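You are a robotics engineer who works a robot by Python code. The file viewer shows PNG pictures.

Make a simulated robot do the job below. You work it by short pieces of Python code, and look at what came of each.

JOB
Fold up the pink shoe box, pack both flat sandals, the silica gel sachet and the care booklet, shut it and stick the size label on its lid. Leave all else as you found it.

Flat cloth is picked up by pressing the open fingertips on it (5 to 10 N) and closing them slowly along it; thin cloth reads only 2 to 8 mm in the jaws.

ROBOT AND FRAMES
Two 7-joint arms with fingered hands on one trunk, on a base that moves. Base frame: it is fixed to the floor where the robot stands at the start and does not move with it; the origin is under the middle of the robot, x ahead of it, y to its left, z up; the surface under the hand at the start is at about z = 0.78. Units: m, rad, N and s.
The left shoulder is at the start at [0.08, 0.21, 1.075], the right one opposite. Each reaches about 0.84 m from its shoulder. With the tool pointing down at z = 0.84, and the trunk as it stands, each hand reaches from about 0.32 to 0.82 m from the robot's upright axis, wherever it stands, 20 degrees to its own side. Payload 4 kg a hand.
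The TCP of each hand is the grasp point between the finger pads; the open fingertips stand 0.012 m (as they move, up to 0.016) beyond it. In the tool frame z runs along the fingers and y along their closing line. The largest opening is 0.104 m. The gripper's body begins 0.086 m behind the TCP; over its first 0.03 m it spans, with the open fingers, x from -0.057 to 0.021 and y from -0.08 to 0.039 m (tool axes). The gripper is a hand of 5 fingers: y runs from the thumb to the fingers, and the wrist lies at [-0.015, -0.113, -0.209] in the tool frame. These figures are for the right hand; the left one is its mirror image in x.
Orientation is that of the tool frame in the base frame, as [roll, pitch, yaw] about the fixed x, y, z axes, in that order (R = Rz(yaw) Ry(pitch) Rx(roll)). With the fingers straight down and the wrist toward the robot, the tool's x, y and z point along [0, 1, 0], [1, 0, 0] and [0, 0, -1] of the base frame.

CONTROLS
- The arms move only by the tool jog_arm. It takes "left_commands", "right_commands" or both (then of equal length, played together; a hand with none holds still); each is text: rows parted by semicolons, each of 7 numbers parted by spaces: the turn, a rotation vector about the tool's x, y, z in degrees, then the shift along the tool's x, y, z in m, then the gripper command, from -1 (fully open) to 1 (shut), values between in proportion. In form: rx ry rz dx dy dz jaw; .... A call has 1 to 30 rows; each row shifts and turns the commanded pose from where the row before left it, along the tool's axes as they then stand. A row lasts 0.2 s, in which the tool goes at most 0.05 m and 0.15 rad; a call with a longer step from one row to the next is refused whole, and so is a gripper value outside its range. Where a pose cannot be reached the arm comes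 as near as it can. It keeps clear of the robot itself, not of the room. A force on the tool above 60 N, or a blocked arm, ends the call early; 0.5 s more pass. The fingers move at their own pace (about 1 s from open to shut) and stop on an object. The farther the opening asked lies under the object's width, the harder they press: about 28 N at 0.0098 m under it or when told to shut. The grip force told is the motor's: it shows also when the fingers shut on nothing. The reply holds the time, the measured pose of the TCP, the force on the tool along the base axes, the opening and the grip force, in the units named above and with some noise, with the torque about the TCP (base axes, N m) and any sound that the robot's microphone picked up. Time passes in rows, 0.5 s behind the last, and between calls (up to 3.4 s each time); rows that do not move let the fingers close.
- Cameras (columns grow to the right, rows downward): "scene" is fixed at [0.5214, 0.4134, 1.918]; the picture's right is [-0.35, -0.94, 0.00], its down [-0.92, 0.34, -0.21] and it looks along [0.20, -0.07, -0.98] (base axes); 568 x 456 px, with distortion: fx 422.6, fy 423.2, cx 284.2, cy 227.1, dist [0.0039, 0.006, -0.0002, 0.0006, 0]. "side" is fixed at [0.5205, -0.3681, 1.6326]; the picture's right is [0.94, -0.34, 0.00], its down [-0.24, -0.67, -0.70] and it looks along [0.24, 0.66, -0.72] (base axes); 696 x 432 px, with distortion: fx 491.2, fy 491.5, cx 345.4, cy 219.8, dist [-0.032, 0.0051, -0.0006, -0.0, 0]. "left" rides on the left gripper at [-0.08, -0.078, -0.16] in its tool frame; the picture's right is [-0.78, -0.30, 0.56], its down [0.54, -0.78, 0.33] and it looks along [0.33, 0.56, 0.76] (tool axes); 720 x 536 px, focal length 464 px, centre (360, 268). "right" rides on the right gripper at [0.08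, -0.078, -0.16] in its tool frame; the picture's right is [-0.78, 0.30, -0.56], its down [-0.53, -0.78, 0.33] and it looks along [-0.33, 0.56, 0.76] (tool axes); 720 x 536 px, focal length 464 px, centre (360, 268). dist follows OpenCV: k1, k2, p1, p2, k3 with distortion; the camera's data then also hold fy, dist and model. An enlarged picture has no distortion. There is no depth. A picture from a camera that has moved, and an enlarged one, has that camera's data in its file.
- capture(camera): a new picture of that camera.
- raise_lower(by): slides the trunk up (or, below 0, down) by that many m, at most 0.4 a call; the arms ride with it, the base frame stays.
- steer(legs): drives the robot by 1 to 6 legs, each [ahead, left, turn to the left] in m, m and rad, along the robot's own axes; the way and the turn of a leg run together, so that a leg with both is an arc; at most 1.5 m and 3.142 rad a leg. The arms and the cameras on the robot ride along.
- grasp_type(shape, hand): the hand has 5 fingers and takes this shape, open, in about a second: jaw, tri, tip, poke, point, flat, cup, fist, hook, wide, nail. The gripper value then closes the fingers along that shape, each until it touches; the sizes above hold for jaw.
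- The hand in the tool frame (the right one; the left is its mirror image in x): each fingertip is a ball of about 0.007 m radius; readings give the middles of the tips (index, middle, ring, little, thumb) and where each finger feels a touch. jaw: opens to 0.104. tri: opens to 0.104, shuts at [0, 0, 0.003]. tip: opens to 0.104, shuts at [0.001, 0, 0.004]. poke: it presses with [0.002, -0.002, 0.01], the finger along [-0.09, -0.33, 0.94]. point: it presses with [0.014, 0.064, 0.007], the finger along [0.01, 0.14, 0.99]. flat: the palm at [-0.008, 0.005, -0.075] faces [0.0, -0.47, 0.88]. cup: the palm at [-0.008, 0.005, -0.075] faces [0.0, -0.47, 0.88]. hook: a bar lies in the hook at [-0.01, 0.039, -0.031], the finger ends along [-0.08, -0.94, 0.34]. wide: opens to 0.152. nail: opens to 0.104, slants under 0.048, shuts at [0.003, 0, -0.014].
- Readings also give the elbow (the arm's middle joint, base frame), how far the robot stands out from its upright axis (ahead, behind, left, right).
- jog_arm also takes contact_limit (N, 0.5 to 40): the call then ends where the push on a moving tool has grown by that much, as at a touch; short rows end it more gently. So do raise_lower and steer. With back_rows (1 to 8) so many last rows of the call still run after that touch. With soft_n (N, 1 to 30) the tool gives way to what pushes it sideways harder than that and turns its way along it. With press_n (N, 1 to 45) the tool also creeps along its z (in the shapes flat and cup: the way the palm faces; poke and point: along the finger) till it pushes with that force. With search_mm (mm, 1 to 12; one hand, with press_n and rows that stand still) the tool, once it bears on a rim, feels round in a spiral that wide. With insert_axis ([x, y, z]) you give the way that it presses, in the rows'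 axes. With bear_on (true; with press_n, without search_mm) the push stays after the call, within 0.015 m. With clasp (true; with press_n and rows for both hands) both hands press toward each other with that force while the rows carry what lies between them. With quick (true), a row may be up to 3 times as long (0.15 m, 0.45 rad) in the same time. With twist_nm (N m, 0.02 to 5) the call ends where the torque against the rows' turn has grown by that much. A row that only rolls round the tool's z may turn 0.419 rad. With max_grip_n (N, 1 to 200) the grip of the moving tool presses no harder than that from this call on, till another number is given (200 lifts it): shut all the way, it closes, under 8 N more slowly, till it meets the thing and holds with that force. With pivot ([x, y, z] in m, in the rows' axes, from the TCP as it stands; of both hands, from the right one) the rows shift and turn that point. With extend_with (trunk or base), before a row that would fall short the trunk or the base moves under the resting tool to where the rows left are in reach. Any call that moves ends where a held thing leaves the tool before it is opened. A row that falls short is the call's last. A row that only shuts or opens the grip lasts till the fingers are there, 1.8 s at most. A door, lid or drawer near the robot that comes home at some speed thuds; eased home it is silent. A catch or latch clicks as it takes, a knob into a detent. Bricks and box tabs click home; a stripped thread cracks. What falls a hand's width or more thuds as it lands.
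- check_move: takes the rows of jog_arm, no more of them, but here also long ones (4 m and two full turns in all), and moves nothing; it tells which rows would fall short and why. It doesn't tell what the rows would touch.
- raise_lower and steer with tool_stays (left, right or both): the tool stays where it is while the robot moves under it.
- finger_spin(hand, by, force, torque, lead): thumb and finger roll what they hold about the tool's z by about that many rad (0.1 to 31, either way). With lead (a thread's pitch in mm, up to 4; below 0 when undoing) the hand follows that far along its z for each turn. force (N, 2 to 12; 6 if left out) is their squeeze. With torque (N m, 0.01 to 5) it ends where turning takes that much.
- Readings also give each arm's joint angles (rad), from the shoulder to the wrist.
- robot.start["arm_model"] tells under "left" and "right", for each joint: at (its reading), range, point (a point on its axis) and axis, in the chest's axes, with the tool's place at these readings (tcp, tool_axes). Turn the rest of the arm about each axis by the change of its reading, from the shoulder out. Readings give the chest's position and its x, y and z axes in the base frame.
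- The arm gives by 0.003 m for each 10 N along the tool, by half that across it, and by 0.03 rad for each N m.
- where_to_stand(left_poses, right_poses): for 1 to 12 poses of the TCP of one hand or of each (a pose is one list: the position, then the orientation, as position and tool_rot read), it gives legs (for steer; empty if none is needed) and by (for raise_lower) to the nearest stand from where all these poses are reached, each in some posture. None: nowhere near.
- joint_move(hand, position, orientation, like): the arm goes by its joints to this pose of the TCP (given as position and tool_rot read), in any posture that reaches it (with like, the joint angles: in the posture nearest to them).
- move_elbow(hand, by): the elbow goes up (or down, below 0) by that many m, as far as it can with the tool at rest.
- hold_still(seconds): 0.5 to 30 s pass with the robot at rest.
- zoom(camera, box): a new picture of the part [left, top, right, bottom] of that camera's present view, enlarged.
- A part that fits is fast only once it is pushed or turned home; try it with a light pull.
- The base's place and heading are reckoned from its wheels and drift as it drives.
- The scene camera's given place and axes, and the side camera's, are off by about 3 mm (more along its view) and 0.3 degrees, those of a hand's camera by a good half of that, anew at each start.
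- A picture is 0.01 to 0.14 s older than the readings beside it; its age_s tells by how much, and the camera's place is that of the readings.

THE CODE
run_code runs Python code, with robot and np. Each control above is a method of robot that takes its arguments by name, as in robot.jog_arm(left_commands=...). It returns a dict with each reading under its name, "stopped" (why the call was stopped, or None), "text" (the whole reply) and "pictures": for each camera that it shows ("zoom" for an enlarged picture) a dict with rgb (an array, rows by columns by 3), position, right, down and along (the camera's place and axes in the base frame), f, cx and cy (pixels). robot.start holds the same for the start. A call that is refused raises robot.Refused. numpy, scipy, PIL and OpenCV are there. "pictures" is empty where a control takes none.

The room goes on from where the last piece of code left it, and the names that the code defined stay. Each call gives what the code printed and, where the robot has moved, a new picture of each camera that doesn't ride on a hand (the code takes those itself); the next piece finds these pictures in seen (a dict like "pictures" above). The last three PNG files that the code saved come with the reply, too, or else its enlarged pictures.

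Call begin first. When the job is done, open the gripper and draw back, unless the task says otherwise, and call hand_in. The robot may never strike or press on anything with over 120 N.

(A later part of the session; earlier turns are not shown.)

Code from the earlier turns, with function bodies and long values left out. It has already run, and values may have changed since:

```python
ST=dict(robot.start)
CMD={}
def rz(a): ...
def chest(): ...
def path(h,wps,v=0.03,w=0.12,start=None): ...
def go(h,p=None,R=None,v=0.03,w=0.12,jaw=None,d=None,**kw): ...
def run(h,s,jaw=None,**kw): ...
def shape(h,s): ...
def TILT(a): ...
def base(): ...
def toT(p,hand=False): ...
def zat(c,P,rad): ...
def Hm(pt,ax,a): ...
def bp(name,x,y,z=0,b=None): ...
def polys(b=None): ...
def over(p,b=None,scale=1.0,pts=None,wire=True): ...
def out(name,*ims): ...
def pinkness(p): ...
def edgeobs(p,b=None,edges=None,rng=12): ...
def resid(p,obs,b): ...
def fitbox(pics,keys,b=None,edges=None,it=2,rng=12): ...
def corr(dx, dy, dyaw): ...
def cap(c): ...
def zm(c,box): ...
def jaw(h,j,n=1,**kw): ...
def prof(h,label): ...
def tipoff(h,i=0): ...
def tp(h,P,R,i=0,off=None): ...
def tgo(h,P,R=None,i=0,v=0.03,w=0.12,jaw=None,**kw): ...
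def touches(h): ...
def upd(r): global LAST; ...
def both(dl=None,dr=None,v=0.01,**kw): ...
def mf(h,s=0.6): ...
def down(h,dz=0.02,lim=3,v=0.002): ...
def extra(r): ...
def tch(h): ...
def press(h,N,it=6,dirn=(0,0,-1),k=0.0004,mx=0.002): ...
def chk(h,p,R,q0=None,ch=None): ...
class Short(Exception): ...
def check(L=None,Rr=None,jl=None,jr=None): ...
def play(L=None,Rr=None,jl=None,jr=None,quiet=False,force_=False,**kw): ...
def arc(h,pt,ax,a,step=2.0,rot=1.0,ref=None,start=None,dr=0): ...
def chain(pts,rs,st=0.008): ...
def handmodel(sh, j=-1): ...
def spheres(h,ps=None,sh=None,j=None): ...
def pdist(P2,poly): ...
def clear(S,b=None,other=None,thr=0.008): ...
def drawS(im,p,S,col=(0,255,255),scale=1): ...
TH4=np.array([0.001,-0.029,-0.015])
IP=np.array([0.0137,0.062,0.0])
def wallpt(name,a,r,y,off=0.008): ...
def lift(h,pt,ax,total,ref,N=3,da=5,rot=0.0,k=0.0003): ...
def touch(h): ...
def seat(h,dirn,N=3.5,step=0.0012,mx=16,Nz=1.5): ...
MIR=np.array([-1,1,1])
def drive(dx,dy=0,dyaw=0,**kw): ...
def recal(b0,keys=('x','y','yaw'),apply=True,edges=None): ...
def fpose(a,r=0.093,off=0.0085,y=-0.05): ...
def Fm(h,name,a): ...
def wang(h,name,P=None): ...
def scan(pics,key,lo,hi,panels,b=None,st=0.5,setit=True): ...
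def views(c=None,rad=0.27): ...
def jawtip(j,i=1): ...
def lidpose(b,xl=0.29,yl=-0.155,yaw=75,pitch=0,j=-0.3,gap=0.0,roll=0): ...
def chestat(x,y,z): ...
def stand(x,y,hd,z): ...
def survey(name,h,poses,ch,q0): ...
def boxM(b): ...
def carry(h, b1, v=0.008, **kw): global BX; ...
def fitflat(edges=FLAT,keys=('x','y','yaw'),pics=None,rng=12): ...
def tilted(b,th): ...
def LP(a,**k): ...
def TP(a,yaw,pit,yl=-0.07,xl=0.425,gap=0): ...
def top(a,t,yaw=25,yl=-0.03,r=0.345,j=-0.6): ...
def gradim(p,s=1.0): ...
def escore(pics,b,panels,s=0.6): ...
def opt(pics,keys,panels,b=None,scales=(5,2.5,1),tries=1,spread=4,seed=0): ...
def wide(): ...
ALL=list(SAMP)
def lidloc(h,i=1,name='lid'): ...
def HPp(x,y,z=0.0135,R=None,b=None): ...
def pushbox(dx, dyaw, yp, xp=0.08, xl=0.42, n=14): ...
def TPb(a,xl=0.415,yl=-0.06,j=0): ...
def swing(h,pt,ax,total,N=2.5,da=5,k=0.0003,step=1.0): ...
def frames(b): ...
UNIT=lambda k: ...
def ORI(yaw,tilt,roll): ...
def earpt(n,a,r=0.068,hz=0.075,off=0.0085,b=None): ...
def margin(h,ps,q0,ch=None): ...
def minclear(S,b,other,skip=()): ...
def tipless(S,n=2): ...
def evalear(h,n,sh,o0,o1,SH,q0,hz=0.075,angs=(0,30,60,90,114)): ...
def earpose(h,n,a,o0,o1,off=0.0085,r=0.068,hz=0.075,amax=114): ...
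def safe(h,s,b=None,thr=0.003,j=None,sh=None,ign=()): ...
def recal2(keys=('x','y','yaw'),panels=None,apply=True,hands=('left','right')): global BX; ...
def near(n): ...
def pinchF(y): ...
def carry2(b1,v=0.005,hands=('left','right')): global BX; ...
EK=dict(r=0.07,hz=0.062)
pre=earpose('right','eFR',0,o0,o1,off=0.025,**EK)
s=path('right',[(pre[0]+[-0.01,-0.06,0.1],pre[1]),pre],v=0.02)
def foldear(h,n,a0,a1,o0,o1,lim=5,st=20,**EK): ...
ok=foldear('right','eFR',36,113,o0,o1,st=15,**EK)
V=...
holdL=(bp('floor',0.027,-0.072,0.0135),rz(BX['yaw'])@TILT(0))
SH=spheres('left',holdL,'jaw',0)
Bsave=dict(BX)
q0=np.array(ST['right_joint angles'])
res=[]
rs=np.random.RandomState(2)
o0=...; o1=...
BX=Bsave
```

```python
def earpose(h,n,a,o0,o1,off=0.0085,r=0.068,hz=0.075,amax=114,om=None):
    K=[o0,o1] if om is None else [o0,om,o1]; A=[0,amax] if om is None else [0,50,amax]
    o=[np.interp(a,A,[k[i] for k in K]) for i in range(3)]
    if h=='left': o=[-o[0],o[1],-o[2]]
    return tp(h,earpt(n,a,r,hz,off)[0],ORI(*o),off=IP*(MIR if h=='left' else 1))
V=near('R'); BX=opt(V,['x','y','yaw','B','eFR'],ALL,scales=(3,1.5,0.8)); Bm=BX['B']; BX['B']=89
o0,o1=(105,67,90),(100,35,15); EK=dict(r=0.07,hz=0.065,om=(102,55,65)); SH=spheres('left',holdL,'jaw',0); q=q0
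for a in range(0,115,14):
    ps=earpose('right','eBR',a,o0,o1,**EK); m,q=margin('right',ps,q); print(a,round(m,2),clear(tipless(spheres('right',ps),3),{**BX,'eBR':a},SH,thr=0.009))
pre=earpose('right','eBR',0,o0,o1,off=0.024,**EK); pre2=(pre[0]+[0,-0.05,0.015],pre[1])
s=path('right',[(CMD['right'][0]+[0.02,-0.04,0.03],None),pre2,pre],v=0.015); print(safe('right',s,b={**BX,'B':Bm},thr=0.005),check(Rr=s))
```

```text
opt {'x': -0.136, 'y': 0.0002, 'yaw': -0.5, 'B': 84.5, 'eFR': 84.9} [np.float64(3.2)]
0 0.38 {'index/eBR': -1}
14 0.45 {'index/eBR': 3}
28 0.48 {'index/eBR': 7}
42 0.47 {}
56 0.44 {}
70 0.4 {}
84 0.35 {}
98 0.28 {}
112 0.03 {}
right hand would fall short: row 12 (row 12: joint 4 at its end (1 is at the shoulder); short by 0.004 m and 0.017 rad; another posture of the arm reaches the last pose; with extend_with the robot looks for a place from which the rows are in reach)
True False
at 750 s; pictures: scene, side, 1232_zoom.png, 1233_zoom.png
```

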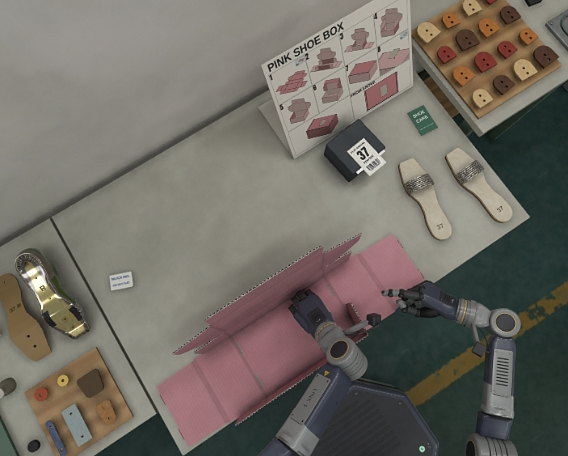

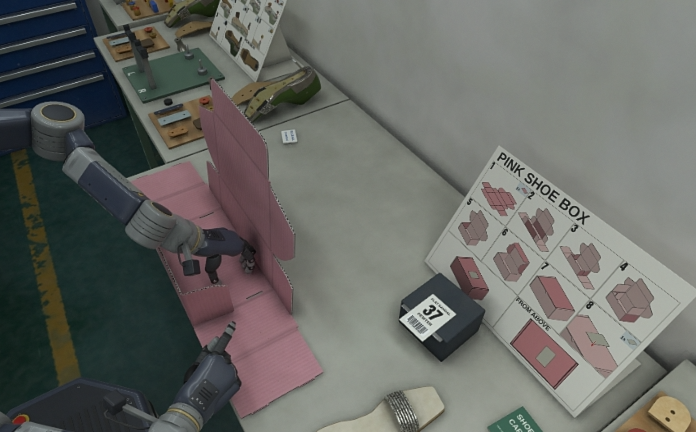

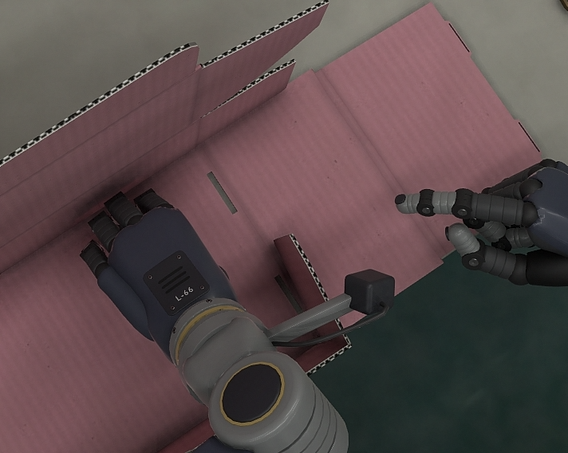

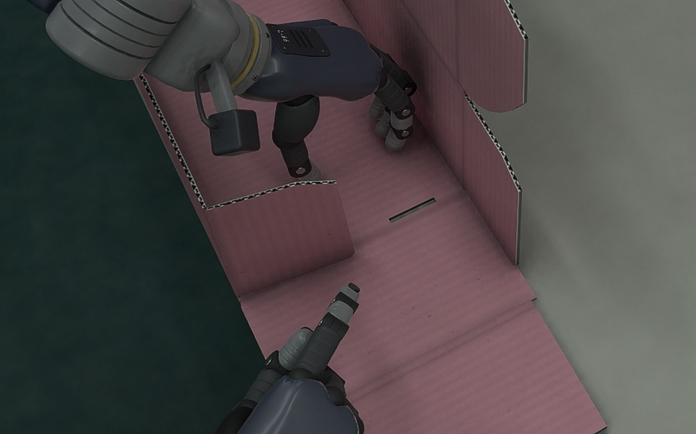

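```python
o0,o1=(101,67,90),(90,36,12); EK=dict(r=0.07,hz=0.065,om=(97,54,62))
for a in range(0,115,14): print(a,clear(tipless(spheres('right',earpose('right','eBR',a,o0,o1,**EK)),3),{**BX,'eBR':a},SH,thr=0.008),end=' ')
pre=earpose('right','eBR',0,o0,o1,off=0.022,**EK); pre2=(pre[0]+[-0.003,-0.04,0.012],pre[1])
s=path('right',[(CMD['right'][0]+[0.02,-0.04,0.03],None),pre2,pre],v=0.015); assert safe('right',s,b={**BX,'B':Bm},thr=0.005)
run('right',s,quiet=True); run('right',path('right',[earpose('right','eBR',0,o0,o1,**EK)],v=0.004),quiet=True)
ok=foldear('right','eBR',0,42,o0,o1,st=14,**EK)
V=near('R'); BX=opt(V,['x','y','yaw','eBR','B'],ALL,b={**BX,'eBR':38},scales=(4,2,1),tries=2); out('a',*[over(p) for p in V])
```

```text
0 {'index/eBR': -2} 14 {'index/eBR': 2} 28 {'index/eBR': 6} 42 {} 56 {} 70 {} 84 {} 98 {} 112 {} CLOSE {'index/eBR': 4}
14 [ 0.88 -0.28  0.26] right_touch: [[0.0163, 0.0569, 0.0013], -, -, -, -]
28 [ 1.39 -0.7   0.6 ] right_touch: [[0.0173, 0.058, 0.0036], -, -, -, -]
42 [ 1.39 -0.13  0.11] right_touch: [[0.0176, 0.0603, 0.0032], -, -, -, -]
opt {'x': -0.1362, 'y': -0.0012, 'yaw': -0.3, 'eBR': 37.0, 'B': 91.7} [np.float64(2.86), np.float64(2.86)]
at 761 s; pictures: scene, side, a.png
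```

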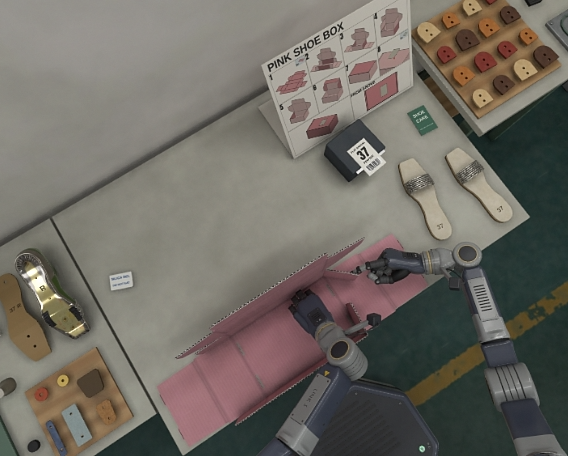

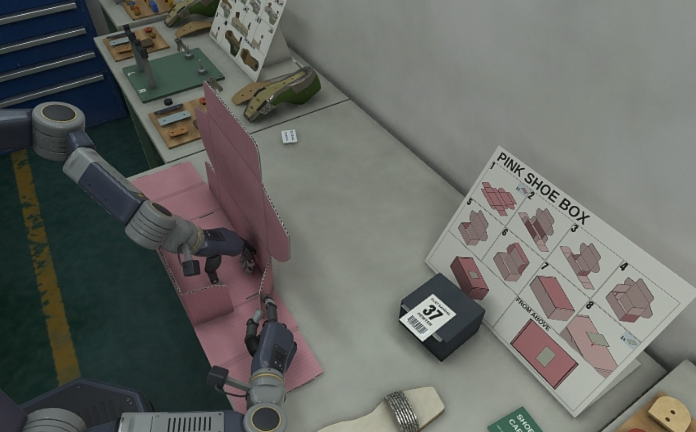

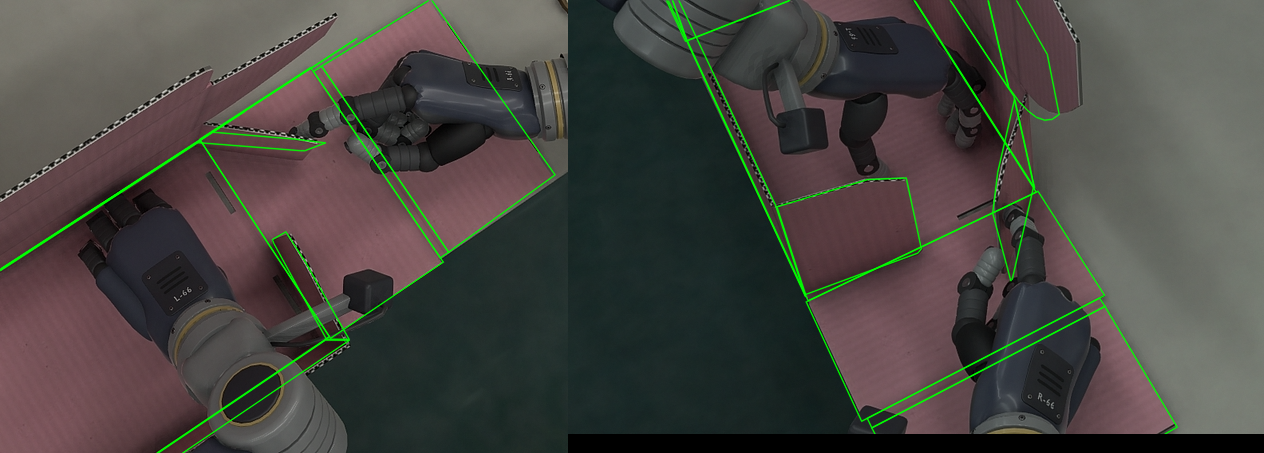

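```python
BX.update(B=86.5,y=0.0)
ok=foldear('right','eBR',42,115,o0,o1,st=15,**EK)
V=near('R'); BX=opt(V,['eBR','B'],ALL,b={**BX,'eBR':110,'B':85},scales=(3,1.5,1),tries=2,spread=2); out('a',*[over(p) for p in V])
if ok:
    mf(None,3); run('right',[earpose('right','eBR',x,o0,o1,**EK) for x in np.linspace(115,65,14)[1:]],quiet=True); go('right',d=[0,-0.04,0.01],quiet=True); mf(None,1)
    V=near('R'); BX=opt(V,['x','y','yaw','eBR','B'],ALL,b={**BX,'eBR':86},scales=(3,1.5,1),tries=3,spread=3); out('b',*[over(p) for p in V])
```

```text
57 [ 1.06 -0.65 -0.55] right_touch: [[0.0187, 0.0656, 0.0046], -, -, -, -]
71 [ 0.93 -0.75  0.44] right_touch: [[0.0196, 0.0676, 0.0048], -, -, -, -]
86 [ 0.28 -1.02 -0.08] right_touch: [[0.0194, 0.0676, 0.0048], -, -, -, -]
100 [ 0.21 -0.79  0.6 ] right_touch: [[0.0184, 0.0657, 0.0056], -, -, -, -]
115 [-0.09 -0.83  0.07] right_touch: [[0.0092, 0.0693, 0.0045], -, -, -, -]
opt {'eBR': 114.7, 'B': 83.1} [np.float64(2.83), np.float64(2.83)]
opt {'x': -0.1358, 'y': -0.0002, 'yaw': -0.4, 'eBR': 85.0, 'B': 80.9} [np.float64(3.15), np.float64(2.68), np.float64(1.47)]
at 780 s; pictures: scene, side, a.png, b.png
```

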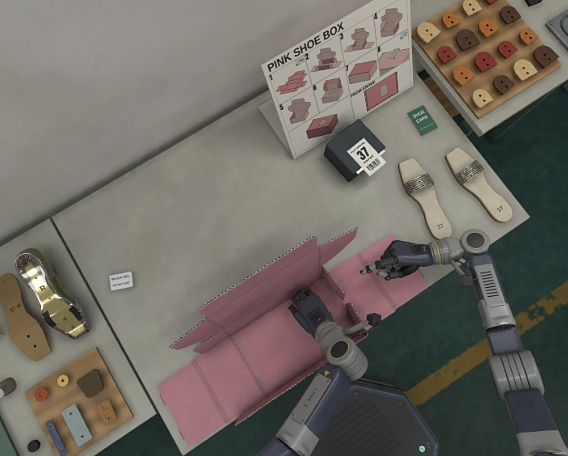

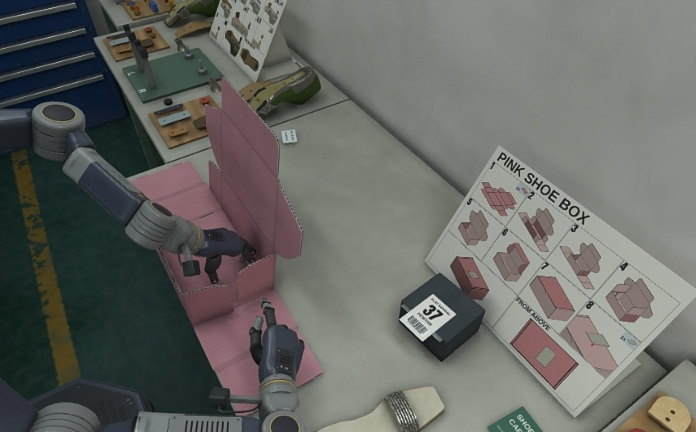

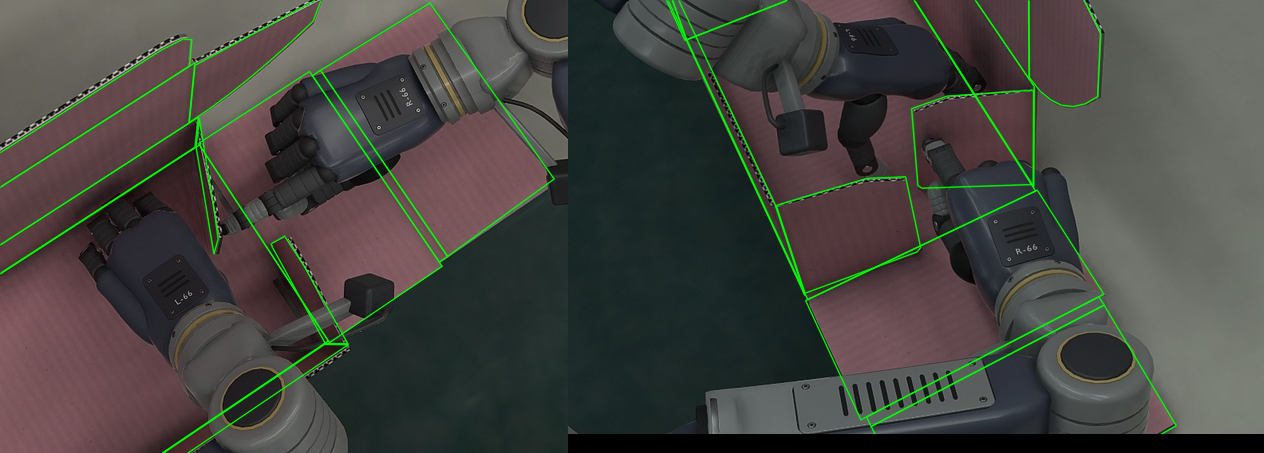

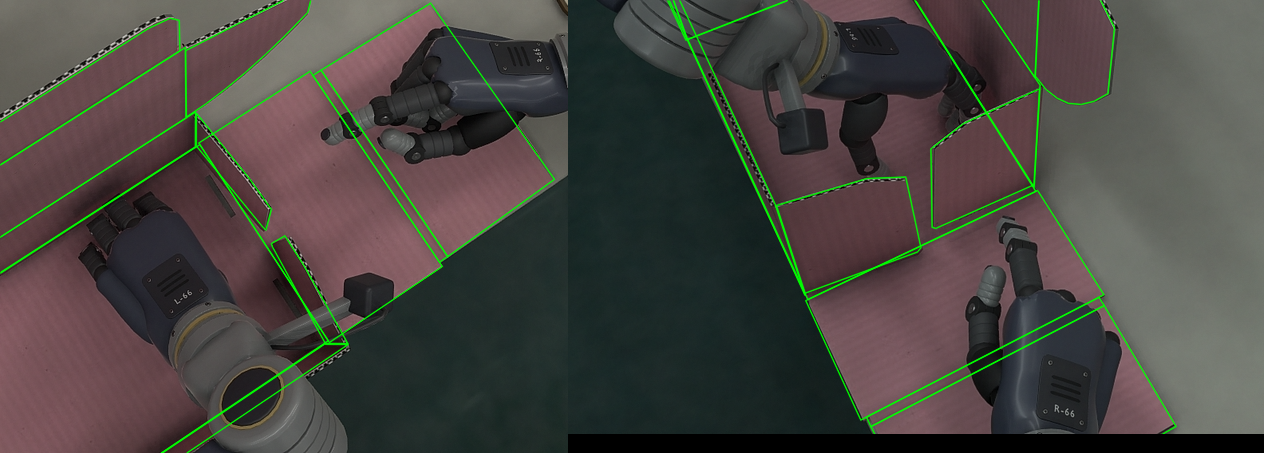

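```python
go('right',d=[-0.02,-0.05,0.12],quiet=True); shape('right','nail'); jaw('right',0.2)
go('left',d=[0,0,0.012],v=0.003,quiet=True)
go('left',bp('floor',-0.005,-0.09,0.019),v=0.008,jaw=-0.6,quiet=True); print(clear(spheres('left'),BX,thr=0.03))
go('left',d=[-0.058,0,0],v=0.003,quiet=True); print(mf('left'),tch('left'))
go('left',d=[0.015,0,0],v=0.005,quiet=True)
V=wide(); BX=opt(V,['x','y','yaw','F','B'],ALL,b={**BX,'x':-0.155,'yaw':-6},tries=2); out('a',*[over(p) for p in V]); print(bp('iR',-0.0835,-0.368))
```

```text
{'palm/F': 27, 'index/floor': 8, 'index/table': 9, 'middle/floor': 7, 'middle/table': 8, 'ring/floor': 11, 'ring/table': 12, 'little/floor': 28, 'little/table': 30, 'thumb/floor': 8, 'thumb/F': 24, 'thumb/table': 10}
[-0.46  0.04 -0.08] None
opt {'x': -0.1648, 'y': -0.0003, 'yaw': -5.8, 'F': 93.2, 'B': 80.9} [np.float64(7.57), np.float64(6.64)]
[-0.2849 -0.3581  0.0005]
at 793 s; pictures: scene, side, a.png
```

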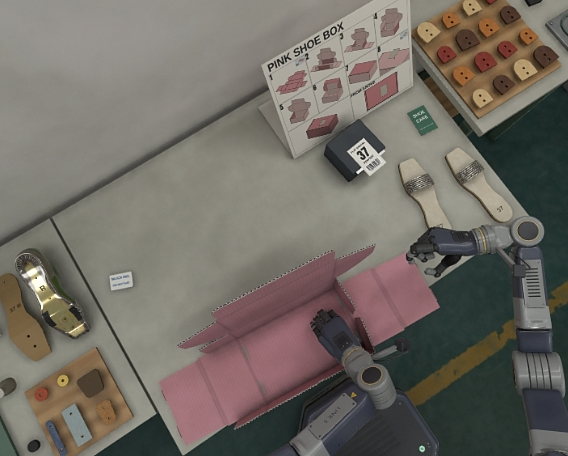

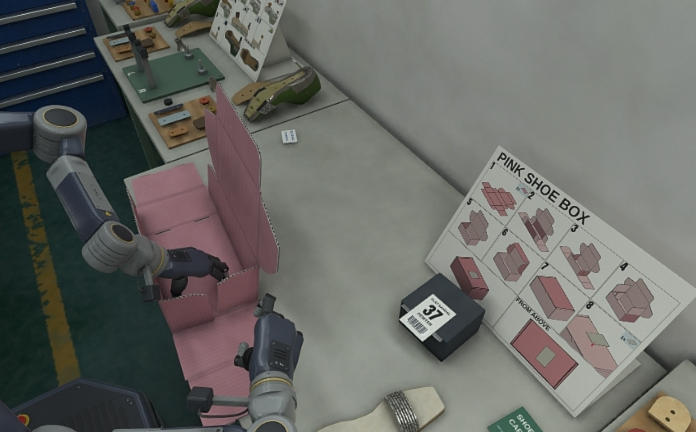

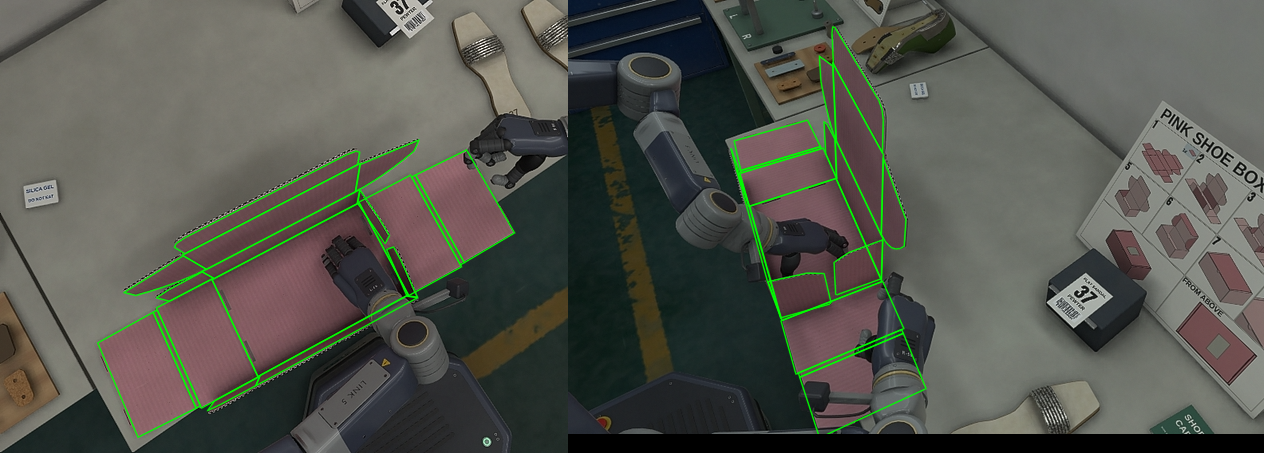

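```python
RH=rz(BX['yaw']-90)@TILT(0); holdL=(bp('floor',-0.008,0.06,0.0135),RH)
s=path('left',[(bp('floor',-0.01,-0.04,0.06),None),(bp('floor',-0.012,0.0,0.09),rz(BX['yaw']-45)@TILT(0)),(holdL[0]+[0,0,0.05],RH),(holdL[0]+[0,0,0.003],RH)],v=0.012); assert safe('left',s,j=-0.3,thr=0.004)
run('left',s,-0.3,quiet=True); press('left',15,it=12,k=0.0003); SH=spheres('left',holdL)
def sidepose(h,a,r=0.2075,off=0.0095,x=-0.052):
    n='R' if h=='right' else 'L'; s=-1 if n=='R' else 1; b={**BX,'s'+n:a,'i'+n:0}
    t=np.interp(a,[0,30,90],[33,28,14]); xx=np.interp(a,[0,20,60],[x,x,-0.03])
    return tp(h,bp('s'+n,xx,s*(0.147+r),-off,b),rz(BX['yaw']-s*90)@TILT(t),off=TH4*(MIR if h=='left' else 1))
q=np.array(ST['right_joint angles'])
for a in(0,15,30,50,70,90,100):
    ps=sidepose('right',a); m,q=margin('right',ps,q); print(a,round(m,2),clear(spheres('right',ps),{**BX,'sR':a},SH,thr=0.009))
pre=sidepose('right',0,r=0.24,off=0.014)
s=path('right',[(pre[0]+[0,0,0.1],pre[1]),pre,sidepose('right',0,off=0.014)],v=0.015); print(safe('right',s,thr=0.005),check(Rr=s+[sidepose('right',a) for a in range(0,100,10)]))
print(min((X[:,2]-X[:,3])[X[:,1]<-0.44].min() for k,X in spheres('right',pre).items() if (X[:,1]<-0.44).any()), spheres('right',pre)['wrist'][[0,3]])
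```

```text
left press 13.6 [-0.1765  0.0199  0.0114] left_touch: [[-0.0099, 0.0414, 0.0113], [0.0075, 0.0395, 0.0117], -, -, [-0.0037, -0.0446, 0.0117]]
0 0.15 {'thumb/iR': 1}
15 0.21 {'thumb/iR': 1}
30 0.28 {'thumb/iR': 0}
50 0.39 {'thumb/iR': 0}
70 0.5 {'thumb/iR': 0}
90 0.62 {'thumb/iR': 0}
100 0.67 {'thumb/iR': 0}
CLOSE {'thumb/iR': 5}
True True
0.04818896885060959 [[-0.2506 -0.4918  0.0852  0.037 ]
 [-0.2572 -0.557   0.1035  0.045 ]]
at 804 s; pictures: scene, side
```

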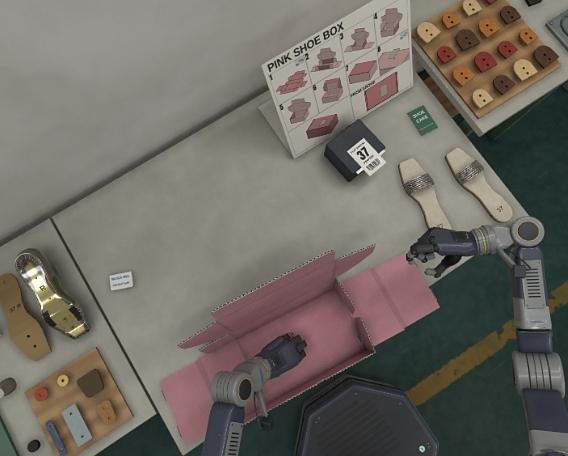

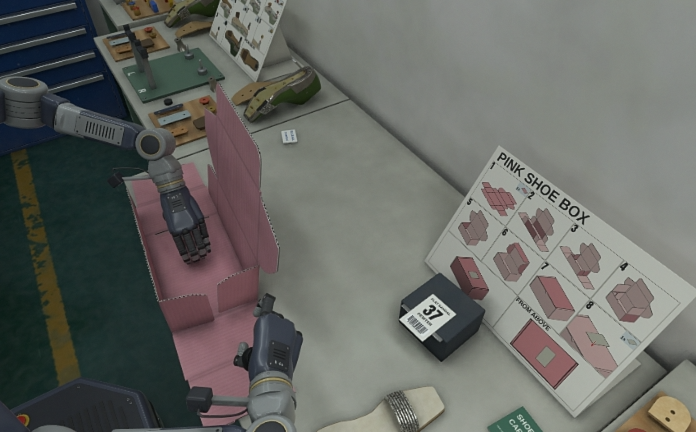

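```python
run('right',s,quiet=True)
def steps(h,f,A,lim=5,st=1.5,js=None):
    for p,a in zip(A[:-1],A[1:]):
        X=np.linspace(p,a,int(abs(a-p)/st)+2)[1:]
        r=run(h,[f(x) for x in X],None if js is None else [js(x) for x in X],quiet=True,contact_limit=lim); F=mf(h); print(round(a),F,tch(h))
        if r['stopped'] or np.linalg.norm(F)>lim: return False
    return True
ok=steps('right',lambda a:sidepose('right',a),[0,10,25,42,60])
def near(n,rad=0.2): 
    c=bp('floor',0,-0.17 if n=='R' else 0.17,0.07); return [zat('scene',c,rad),zat('side',c,rad*0.9)]
V=near('R')+[cap('left')]; BX=opt(V[:2],['x','y','yaw','sR','iR','F'],ALL,b={**BX,'sR':53,'iR':12},scales=(4,2,1),tries=2); out('a',*[over(p) for p in V])
```

```text
10 [ 0.21 -0.3  -0.59] right_touch: [-, -, -, -, [0.0017, -0.0242, -0.0201]]
25 [ 0.21 -0.07 -0.79] right_touch: [-, -, -, -, [0.003, -0.0233, -0.0189]]
42 [-0.48 -0.88 -0.41] right_touch: [-, -, -, -, [0.0023, -0.0222, -0.0171]]
60 [ 0.12 -0.44 -0.22] right_touch: [-, -, -, -, [0.0027, -0.0213, -0.0151]]
opt {'x': -0.1637, 'y': 0.0008, 'yaw': -6.0, 'sR': 52.6, 'iR': 12.7, 'F': 98.0} [np.float64(3.53), np.float64(3.01)]
at 822 s; pictures: scene, side, a.png
```

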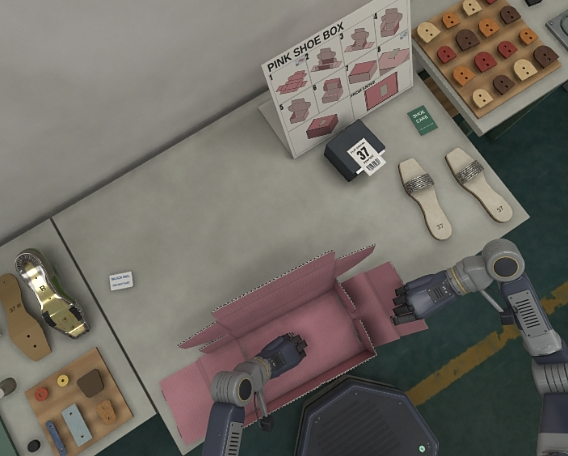

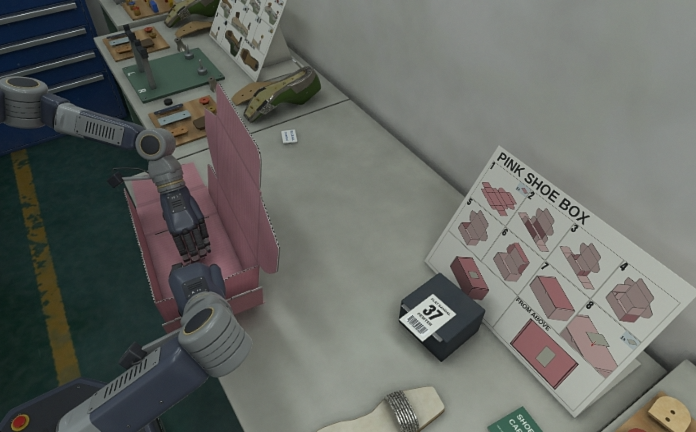

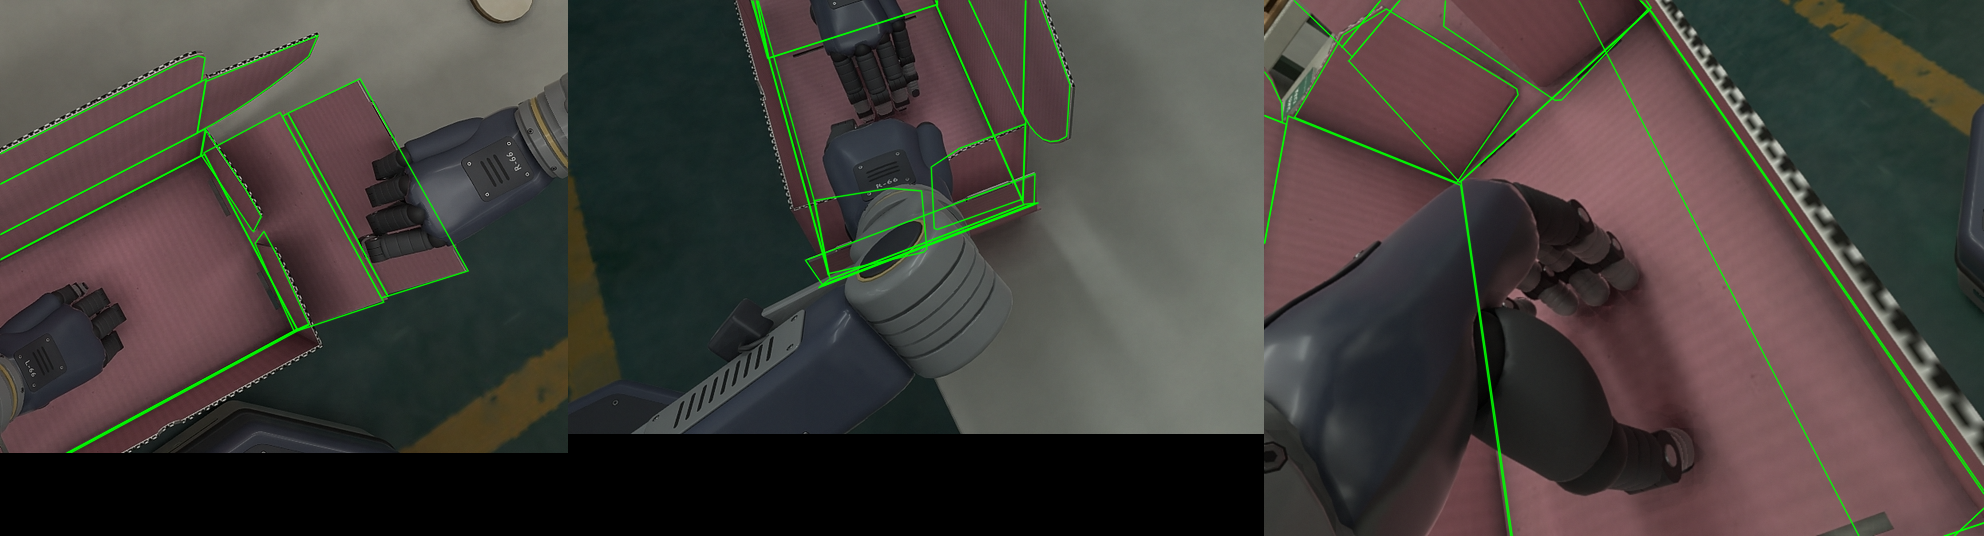

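```python
BX=opt(V[:2],['F','eFR'],['F','eFR','eFL'],b={**BX,'F':85},scales=(3,1.5,1),tries=3,spread=3)
ok=steps('right',lambda a:sidepose('right',a),[60,72,84,92,98])
V=near('R')+[cap('left')]; BX=opt(V[:2],['sR','iR','F','B','eFR','eBR'],ALL,b={**BX,'sR':89,'iR':14,'F':88,'eFR':90,'eBR':90},scales=(3,1.5,1),tries=3,spread=2); out('a',*[over(p) for p in V[:2]]); out('b',V[0],V[2],cap('right'))
```

```text
opt {'F': 89.2, 'eFR': 86.6} [np.float64(4.79), np.float64(4.79), np.float64(4.79)]
72 [ 0.01 -0.58  0.08] right_touch: [-, -, -, -, [0.0028, -0.0217, -0.0138]]
84 [ 0.24 -0.62  0.57] right_touch: [-, -, -, -, [0.0015, -0.0231, -0.0083]]
92 [-0.58 -0.41  0.02] right_touch: [-, -, -, -, [-0.0017, -0.0231, -0.0071]]
98 [ 0.11 -0.68  0.02] right_touch: [-, -, -, -, [-0.0023, -0.0224, -0.0069]]
opt {'sR': 97.7, 'iR': -0.4, 'F': 89.0, 'B': 80.9, 'eFR': 76.8, 'eBR': 85.6} [np.float64(2.7), np.float64(2.52), np.float64(1.95)]
at 832 s; pictures: scene, side, a.png
```

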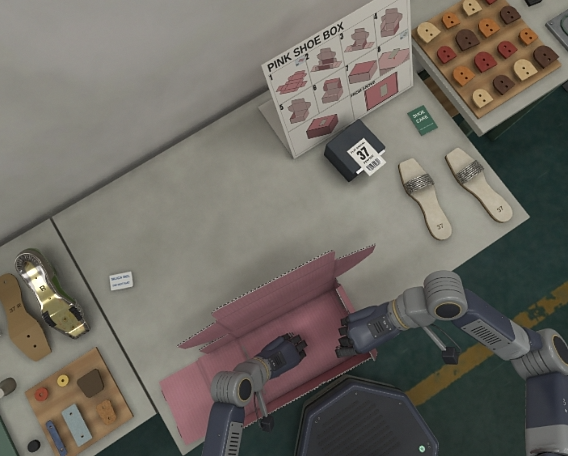

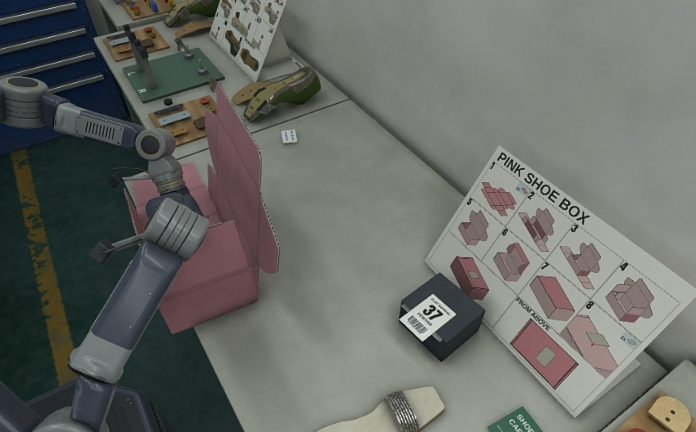

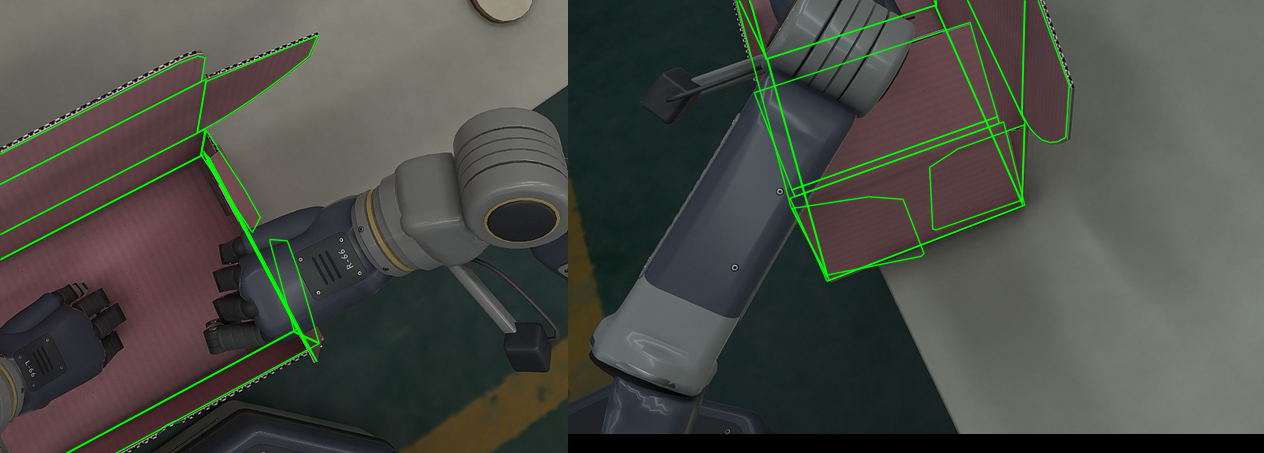

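```python
BX.update(sR=91,iR=13,eFR=90,eBR=90)
def innerpose(h,be,al=91,d=0.094,off=0.0095,x=-0.03):
    n='R' if h=='right' else 'L'; s=-1 if n=='R' else 1; b={**BX,'s'+n:al,'i'+n:be}
    t=np.interp(be,[10,50,90],[14,22,35])
    return tp(h,bp('i'+n,x,s*(0.262+d),-off,b),rz(BX['yaw']-s*90)@TILT(t),off=TH4*(MIR if h=='left' else 1))
q=np.array(ST['right_joint angles']); print(innerpose('right',13)[0]-CMD['right'][0])
for be in(15,30,50,65,80,90):
    ps=innerpose('right',be); m,q=margin('right',ps,q); print(be,round(m,2),clear(spheres('right',ps),{**BX,'iR':be},SH,thr=0.009))
ok=steps('right',lambda a:innerpose('right',a),[13,25,40,55,70],st=2.5)
V=near('R')+[cap('left')]; BX=opt(V[:2],['sR','iR'],['sR','iR'],b={**BX,'iR':70},scales=(3,1.5,1),tries=3,spread=2); out('a',*[over(p) for p in V[:2]]); out('b',V[2],cap('right'))
```

```text
[-0.0003 -0.0029  0.002 ]
15 0.6 {'thumb/iR': 0}
30 0.67 {'thumb/iR': 1}
50 0.74 {'thumb/iR': 1}
65 0.77 {'thumb/iR': 1}
80 0.78 {'thumb/iR': -4}
90 0.77 {'thumb/iR': -9}
25 [ 0.29 -1.32  0.28] right_touch: [-, -, -, -, [0.0011, -0.023, -0.0066]]
40 [ 0.22 -1.2   0.55] right_touch: [-, -, -, -, [-0.0024, -0.0228, -0.0069]]
55 [-0.39 -0.59  1.07] right_touch: [-, -, -, -, [-0.0014, -0.0225, -0.0066]]
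70 [ 0.39 -0.79  1.16] right_touch: [-, -, -, -, [-0.0023, -0.0311, -0.0081]]
opt {'sR': 89.5, 'iR': 70.4} [np.float64(5.08), np.float64(5.08), np.float64(5.08)]
at 841 s; pictures: scene, side, a.png, b.png
```

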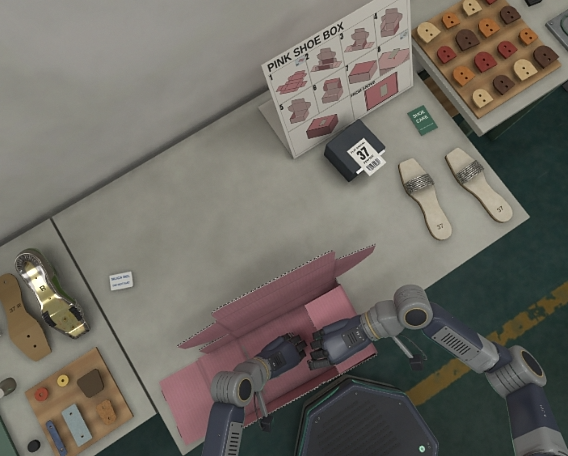

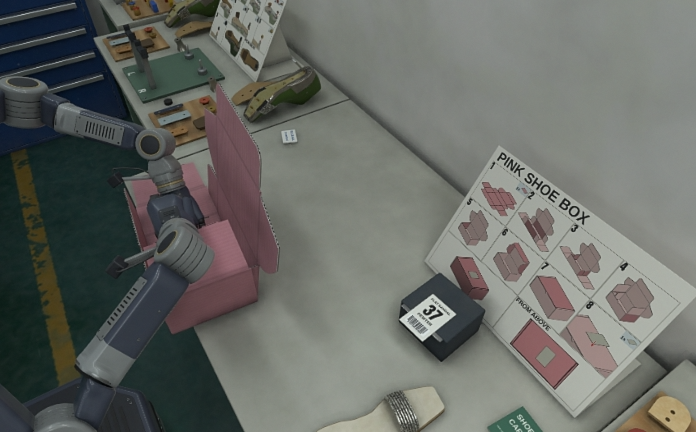

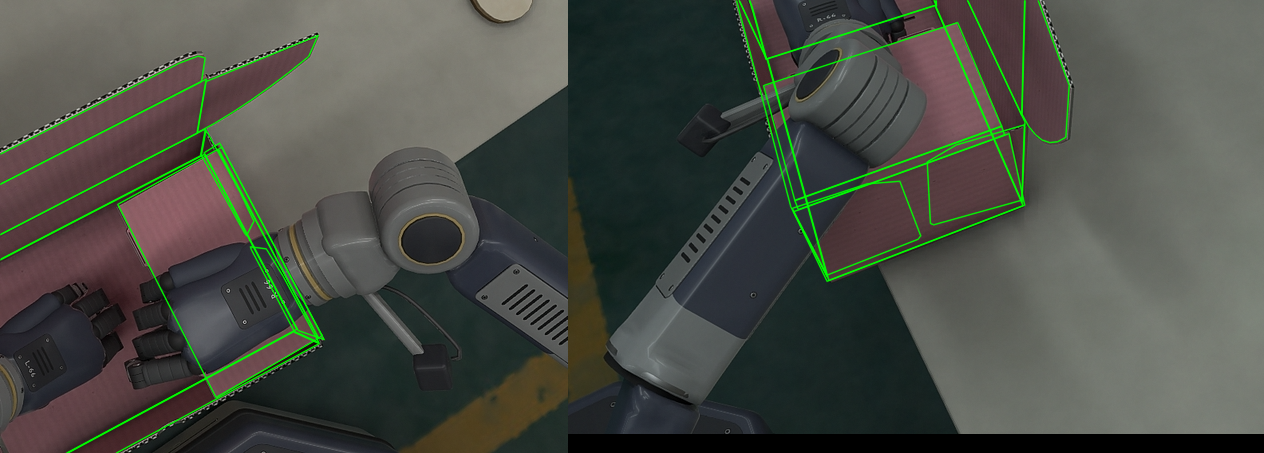

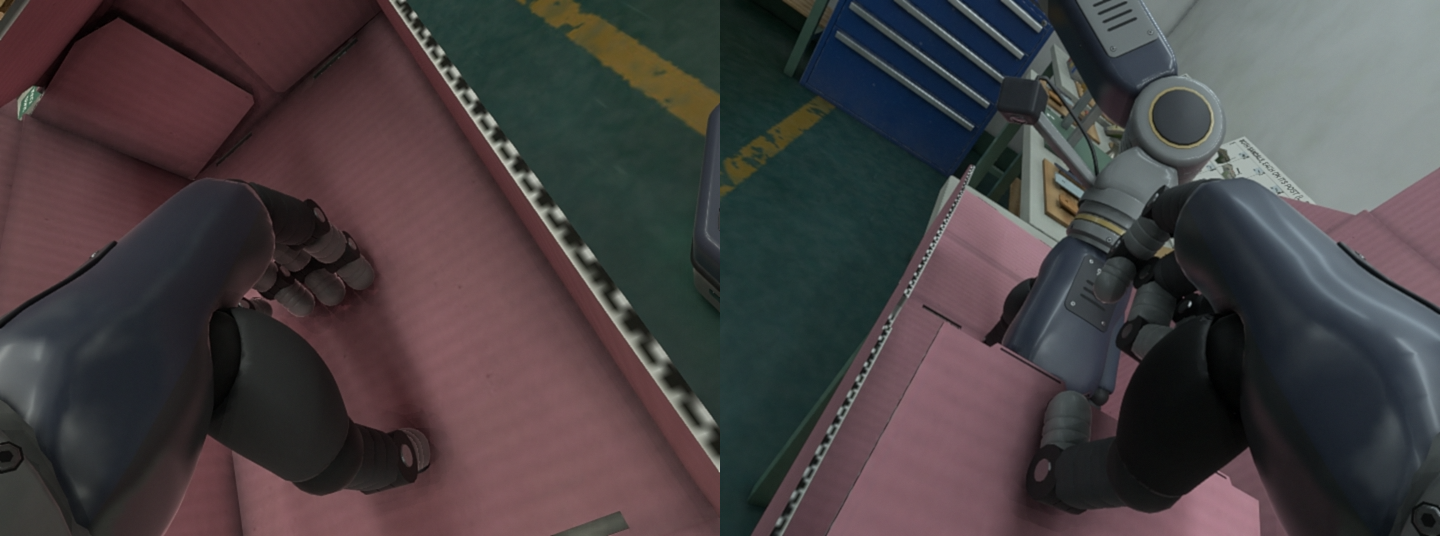

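```python
BX['sR']=90
s=[innerpose('right',be,al=al,d=0.094) for be,al in zip(np.linspace(70,12,30),np.linspace(91,58,30))][1:]
run('right',s,quiet=True); print(tch('right')); go('right',d=[-0.005,-0.03,0.07],v=0.015,quiet=True); shape('right','jaw'); jaw('right',-0.2)
V=near('R')+[cap('right')]; BX=opt(V,['sR','iR'],['sR','iR'],b={**BX,'sR':65,'iR':28},scales=(5,2.5,1),tries=5,spread=6); BX=opt(V,['x','y','yaw','F','B'],ALL,scales=(2,1)); out('a',*[over(p) for p in V[:2]])
def jawgeo(j):
    M=handmodel('jaw',j); return M['middle'][-1][:3],M['thumb'][-1][:3]
def j_for(dist): return float(np.clip(-1+1.85*(0.118-dist)/(0.118-0.023),-1,1))
def straddle(h,al,be,d,hh,t=None,j=None,x=-0.014,og=0.009,ig=0.009):
    n='R' if h=='right' else 'L'; s=-1 if n=='R' else 1; b={**BX,'s'+n:al,'i'+n:be}; Fi=np.linalg.inv(frames(b)['floor'])
    A=(Fi@np.r_[bp('i'+n,x,s*(0.262+d),-ig,b),1])[:3]; Bp=(Fi@np.r_[bp('s'+n,x,s*(0.147+hh),-og,b),1])[:3]; v=A-Bp
    if t is None: t=np.degrees(np.arctan2(v[2],-s*v[1]))
    if j is None: j=j_for(np.linalg.norm(v))
    R=rz(BX['yaw']-s*90)@TILT(t); f,th=jawgeo(j); f=np.array([0,f[1],f[2]])
    return (bp('floor',*A)-R@f,R),j,t
q=np.array(ST['right_joint angles'])
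for al,be,d,hh,t,j in[(66,25,.085,.09,62,0),(80,35,.085,.09,58,0),(90,50,.08,.09,52,0),(90,75,.075,.09,45,-0.1),(90,95,.072,.075,35,-0.3),(90,110,.07,.07,None,None),(90,130,.068,.06,None,None),(90,150,.066,.05,None,None),(90,165,.064,.045,None,None),(90,178,.062,.045,None,None)]:
    ps,j,t=straddle('right',al,be,d,hh,t,j); m,q=margin('right',ps,q); print(al,be,'j %.2f t %.0f m %.2f'%(j,t,m),clear(spheres('right',ps,'jaw',j),{**BX,'sR':al,'iR':be},SH,thr=0.006))
```

```text
right_touch: [-, [-0.011, 0.0195, -0.024], -, -, -]
opt {'sR': 77.1, 'iR': 42.1} [np.float64(3.56), np.float64(3.56), np.float64(3.56), np.float64(3.16)]
opt {'x': -0.1635, 'y': 0.0007, 'yaw': -6.1, 'F': 90.0, 'B': 81.0} [np.float64(5.19)]
66 25 j 0.00 t 62 m 0.18 {'index/iR': 1, 'middle/iR': 1, 'ring/iR': 4}
80 35 j 0.00 t 58 m 0.33 {'index/iR': 1, 'middle/iR': 1, 'ring/iR': 5}
90 50 j 0.00 t 52 m 0.45 {'index/iR': 1, 'middle/iR': 1, 'ring/iR': 5, 'thumb/tR': 3, 'thumb/iR': -5}
90 75 j -0.10 t 45 m 0.50 {'index/iR': 1, 'middle/iR': 1, 'ring/iR': 5, 'thumb/eFR': -1, 'thumb/sR': -8, 'thumb/tR': -9, 'thumb/iR': -5}
90 95 j -0.30 t 35 m 0.55 {'index/iR': 1, 'middle/iR': 1, 'ring/iR': 4, 'thumb/eFR': -9, 'thumb/sR': -6, 'thumb/tR': 2}
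90 110 j -0.44 t 17 m 0.61 {'index/iR': 1, 'middle/iR': 1, 'ring/iR': 4, 'thumb/eFR': 5, 'thumb/sR': 1}
90 130 j -0.19 t 11 m 0.65 {'index/iR': 1, 'middle/iR': 1, 'ring/iR': 4, 'thumb/eFR': 5, 'thumb/sR': 1}
90 150 j 0.15 t 7 m 0.67 {'index/iR': 1, 'middle/iR': 1, 'ring/iR': 3, 'thumb/eFR': 5, 'thumb/sR': 1}
90 165 j 0.45 t 5 m 0.68 {'index/iR': 1, 'middle/iR': 1, 'ring/iR': 2, 'little/iR': 4, 'thumb/eFR': 5, 'thumb/sR': 1}
90 178 j 0.73 t 1 m 0.69 {'index/iR': 1, 'middle/iR': 1, 'ring/iR': 2, 'little/iR': 2, 'thumb/eFR': 5, 'thumb/sR': 1}
at 851 s; pictures: scene, side, a.png
```

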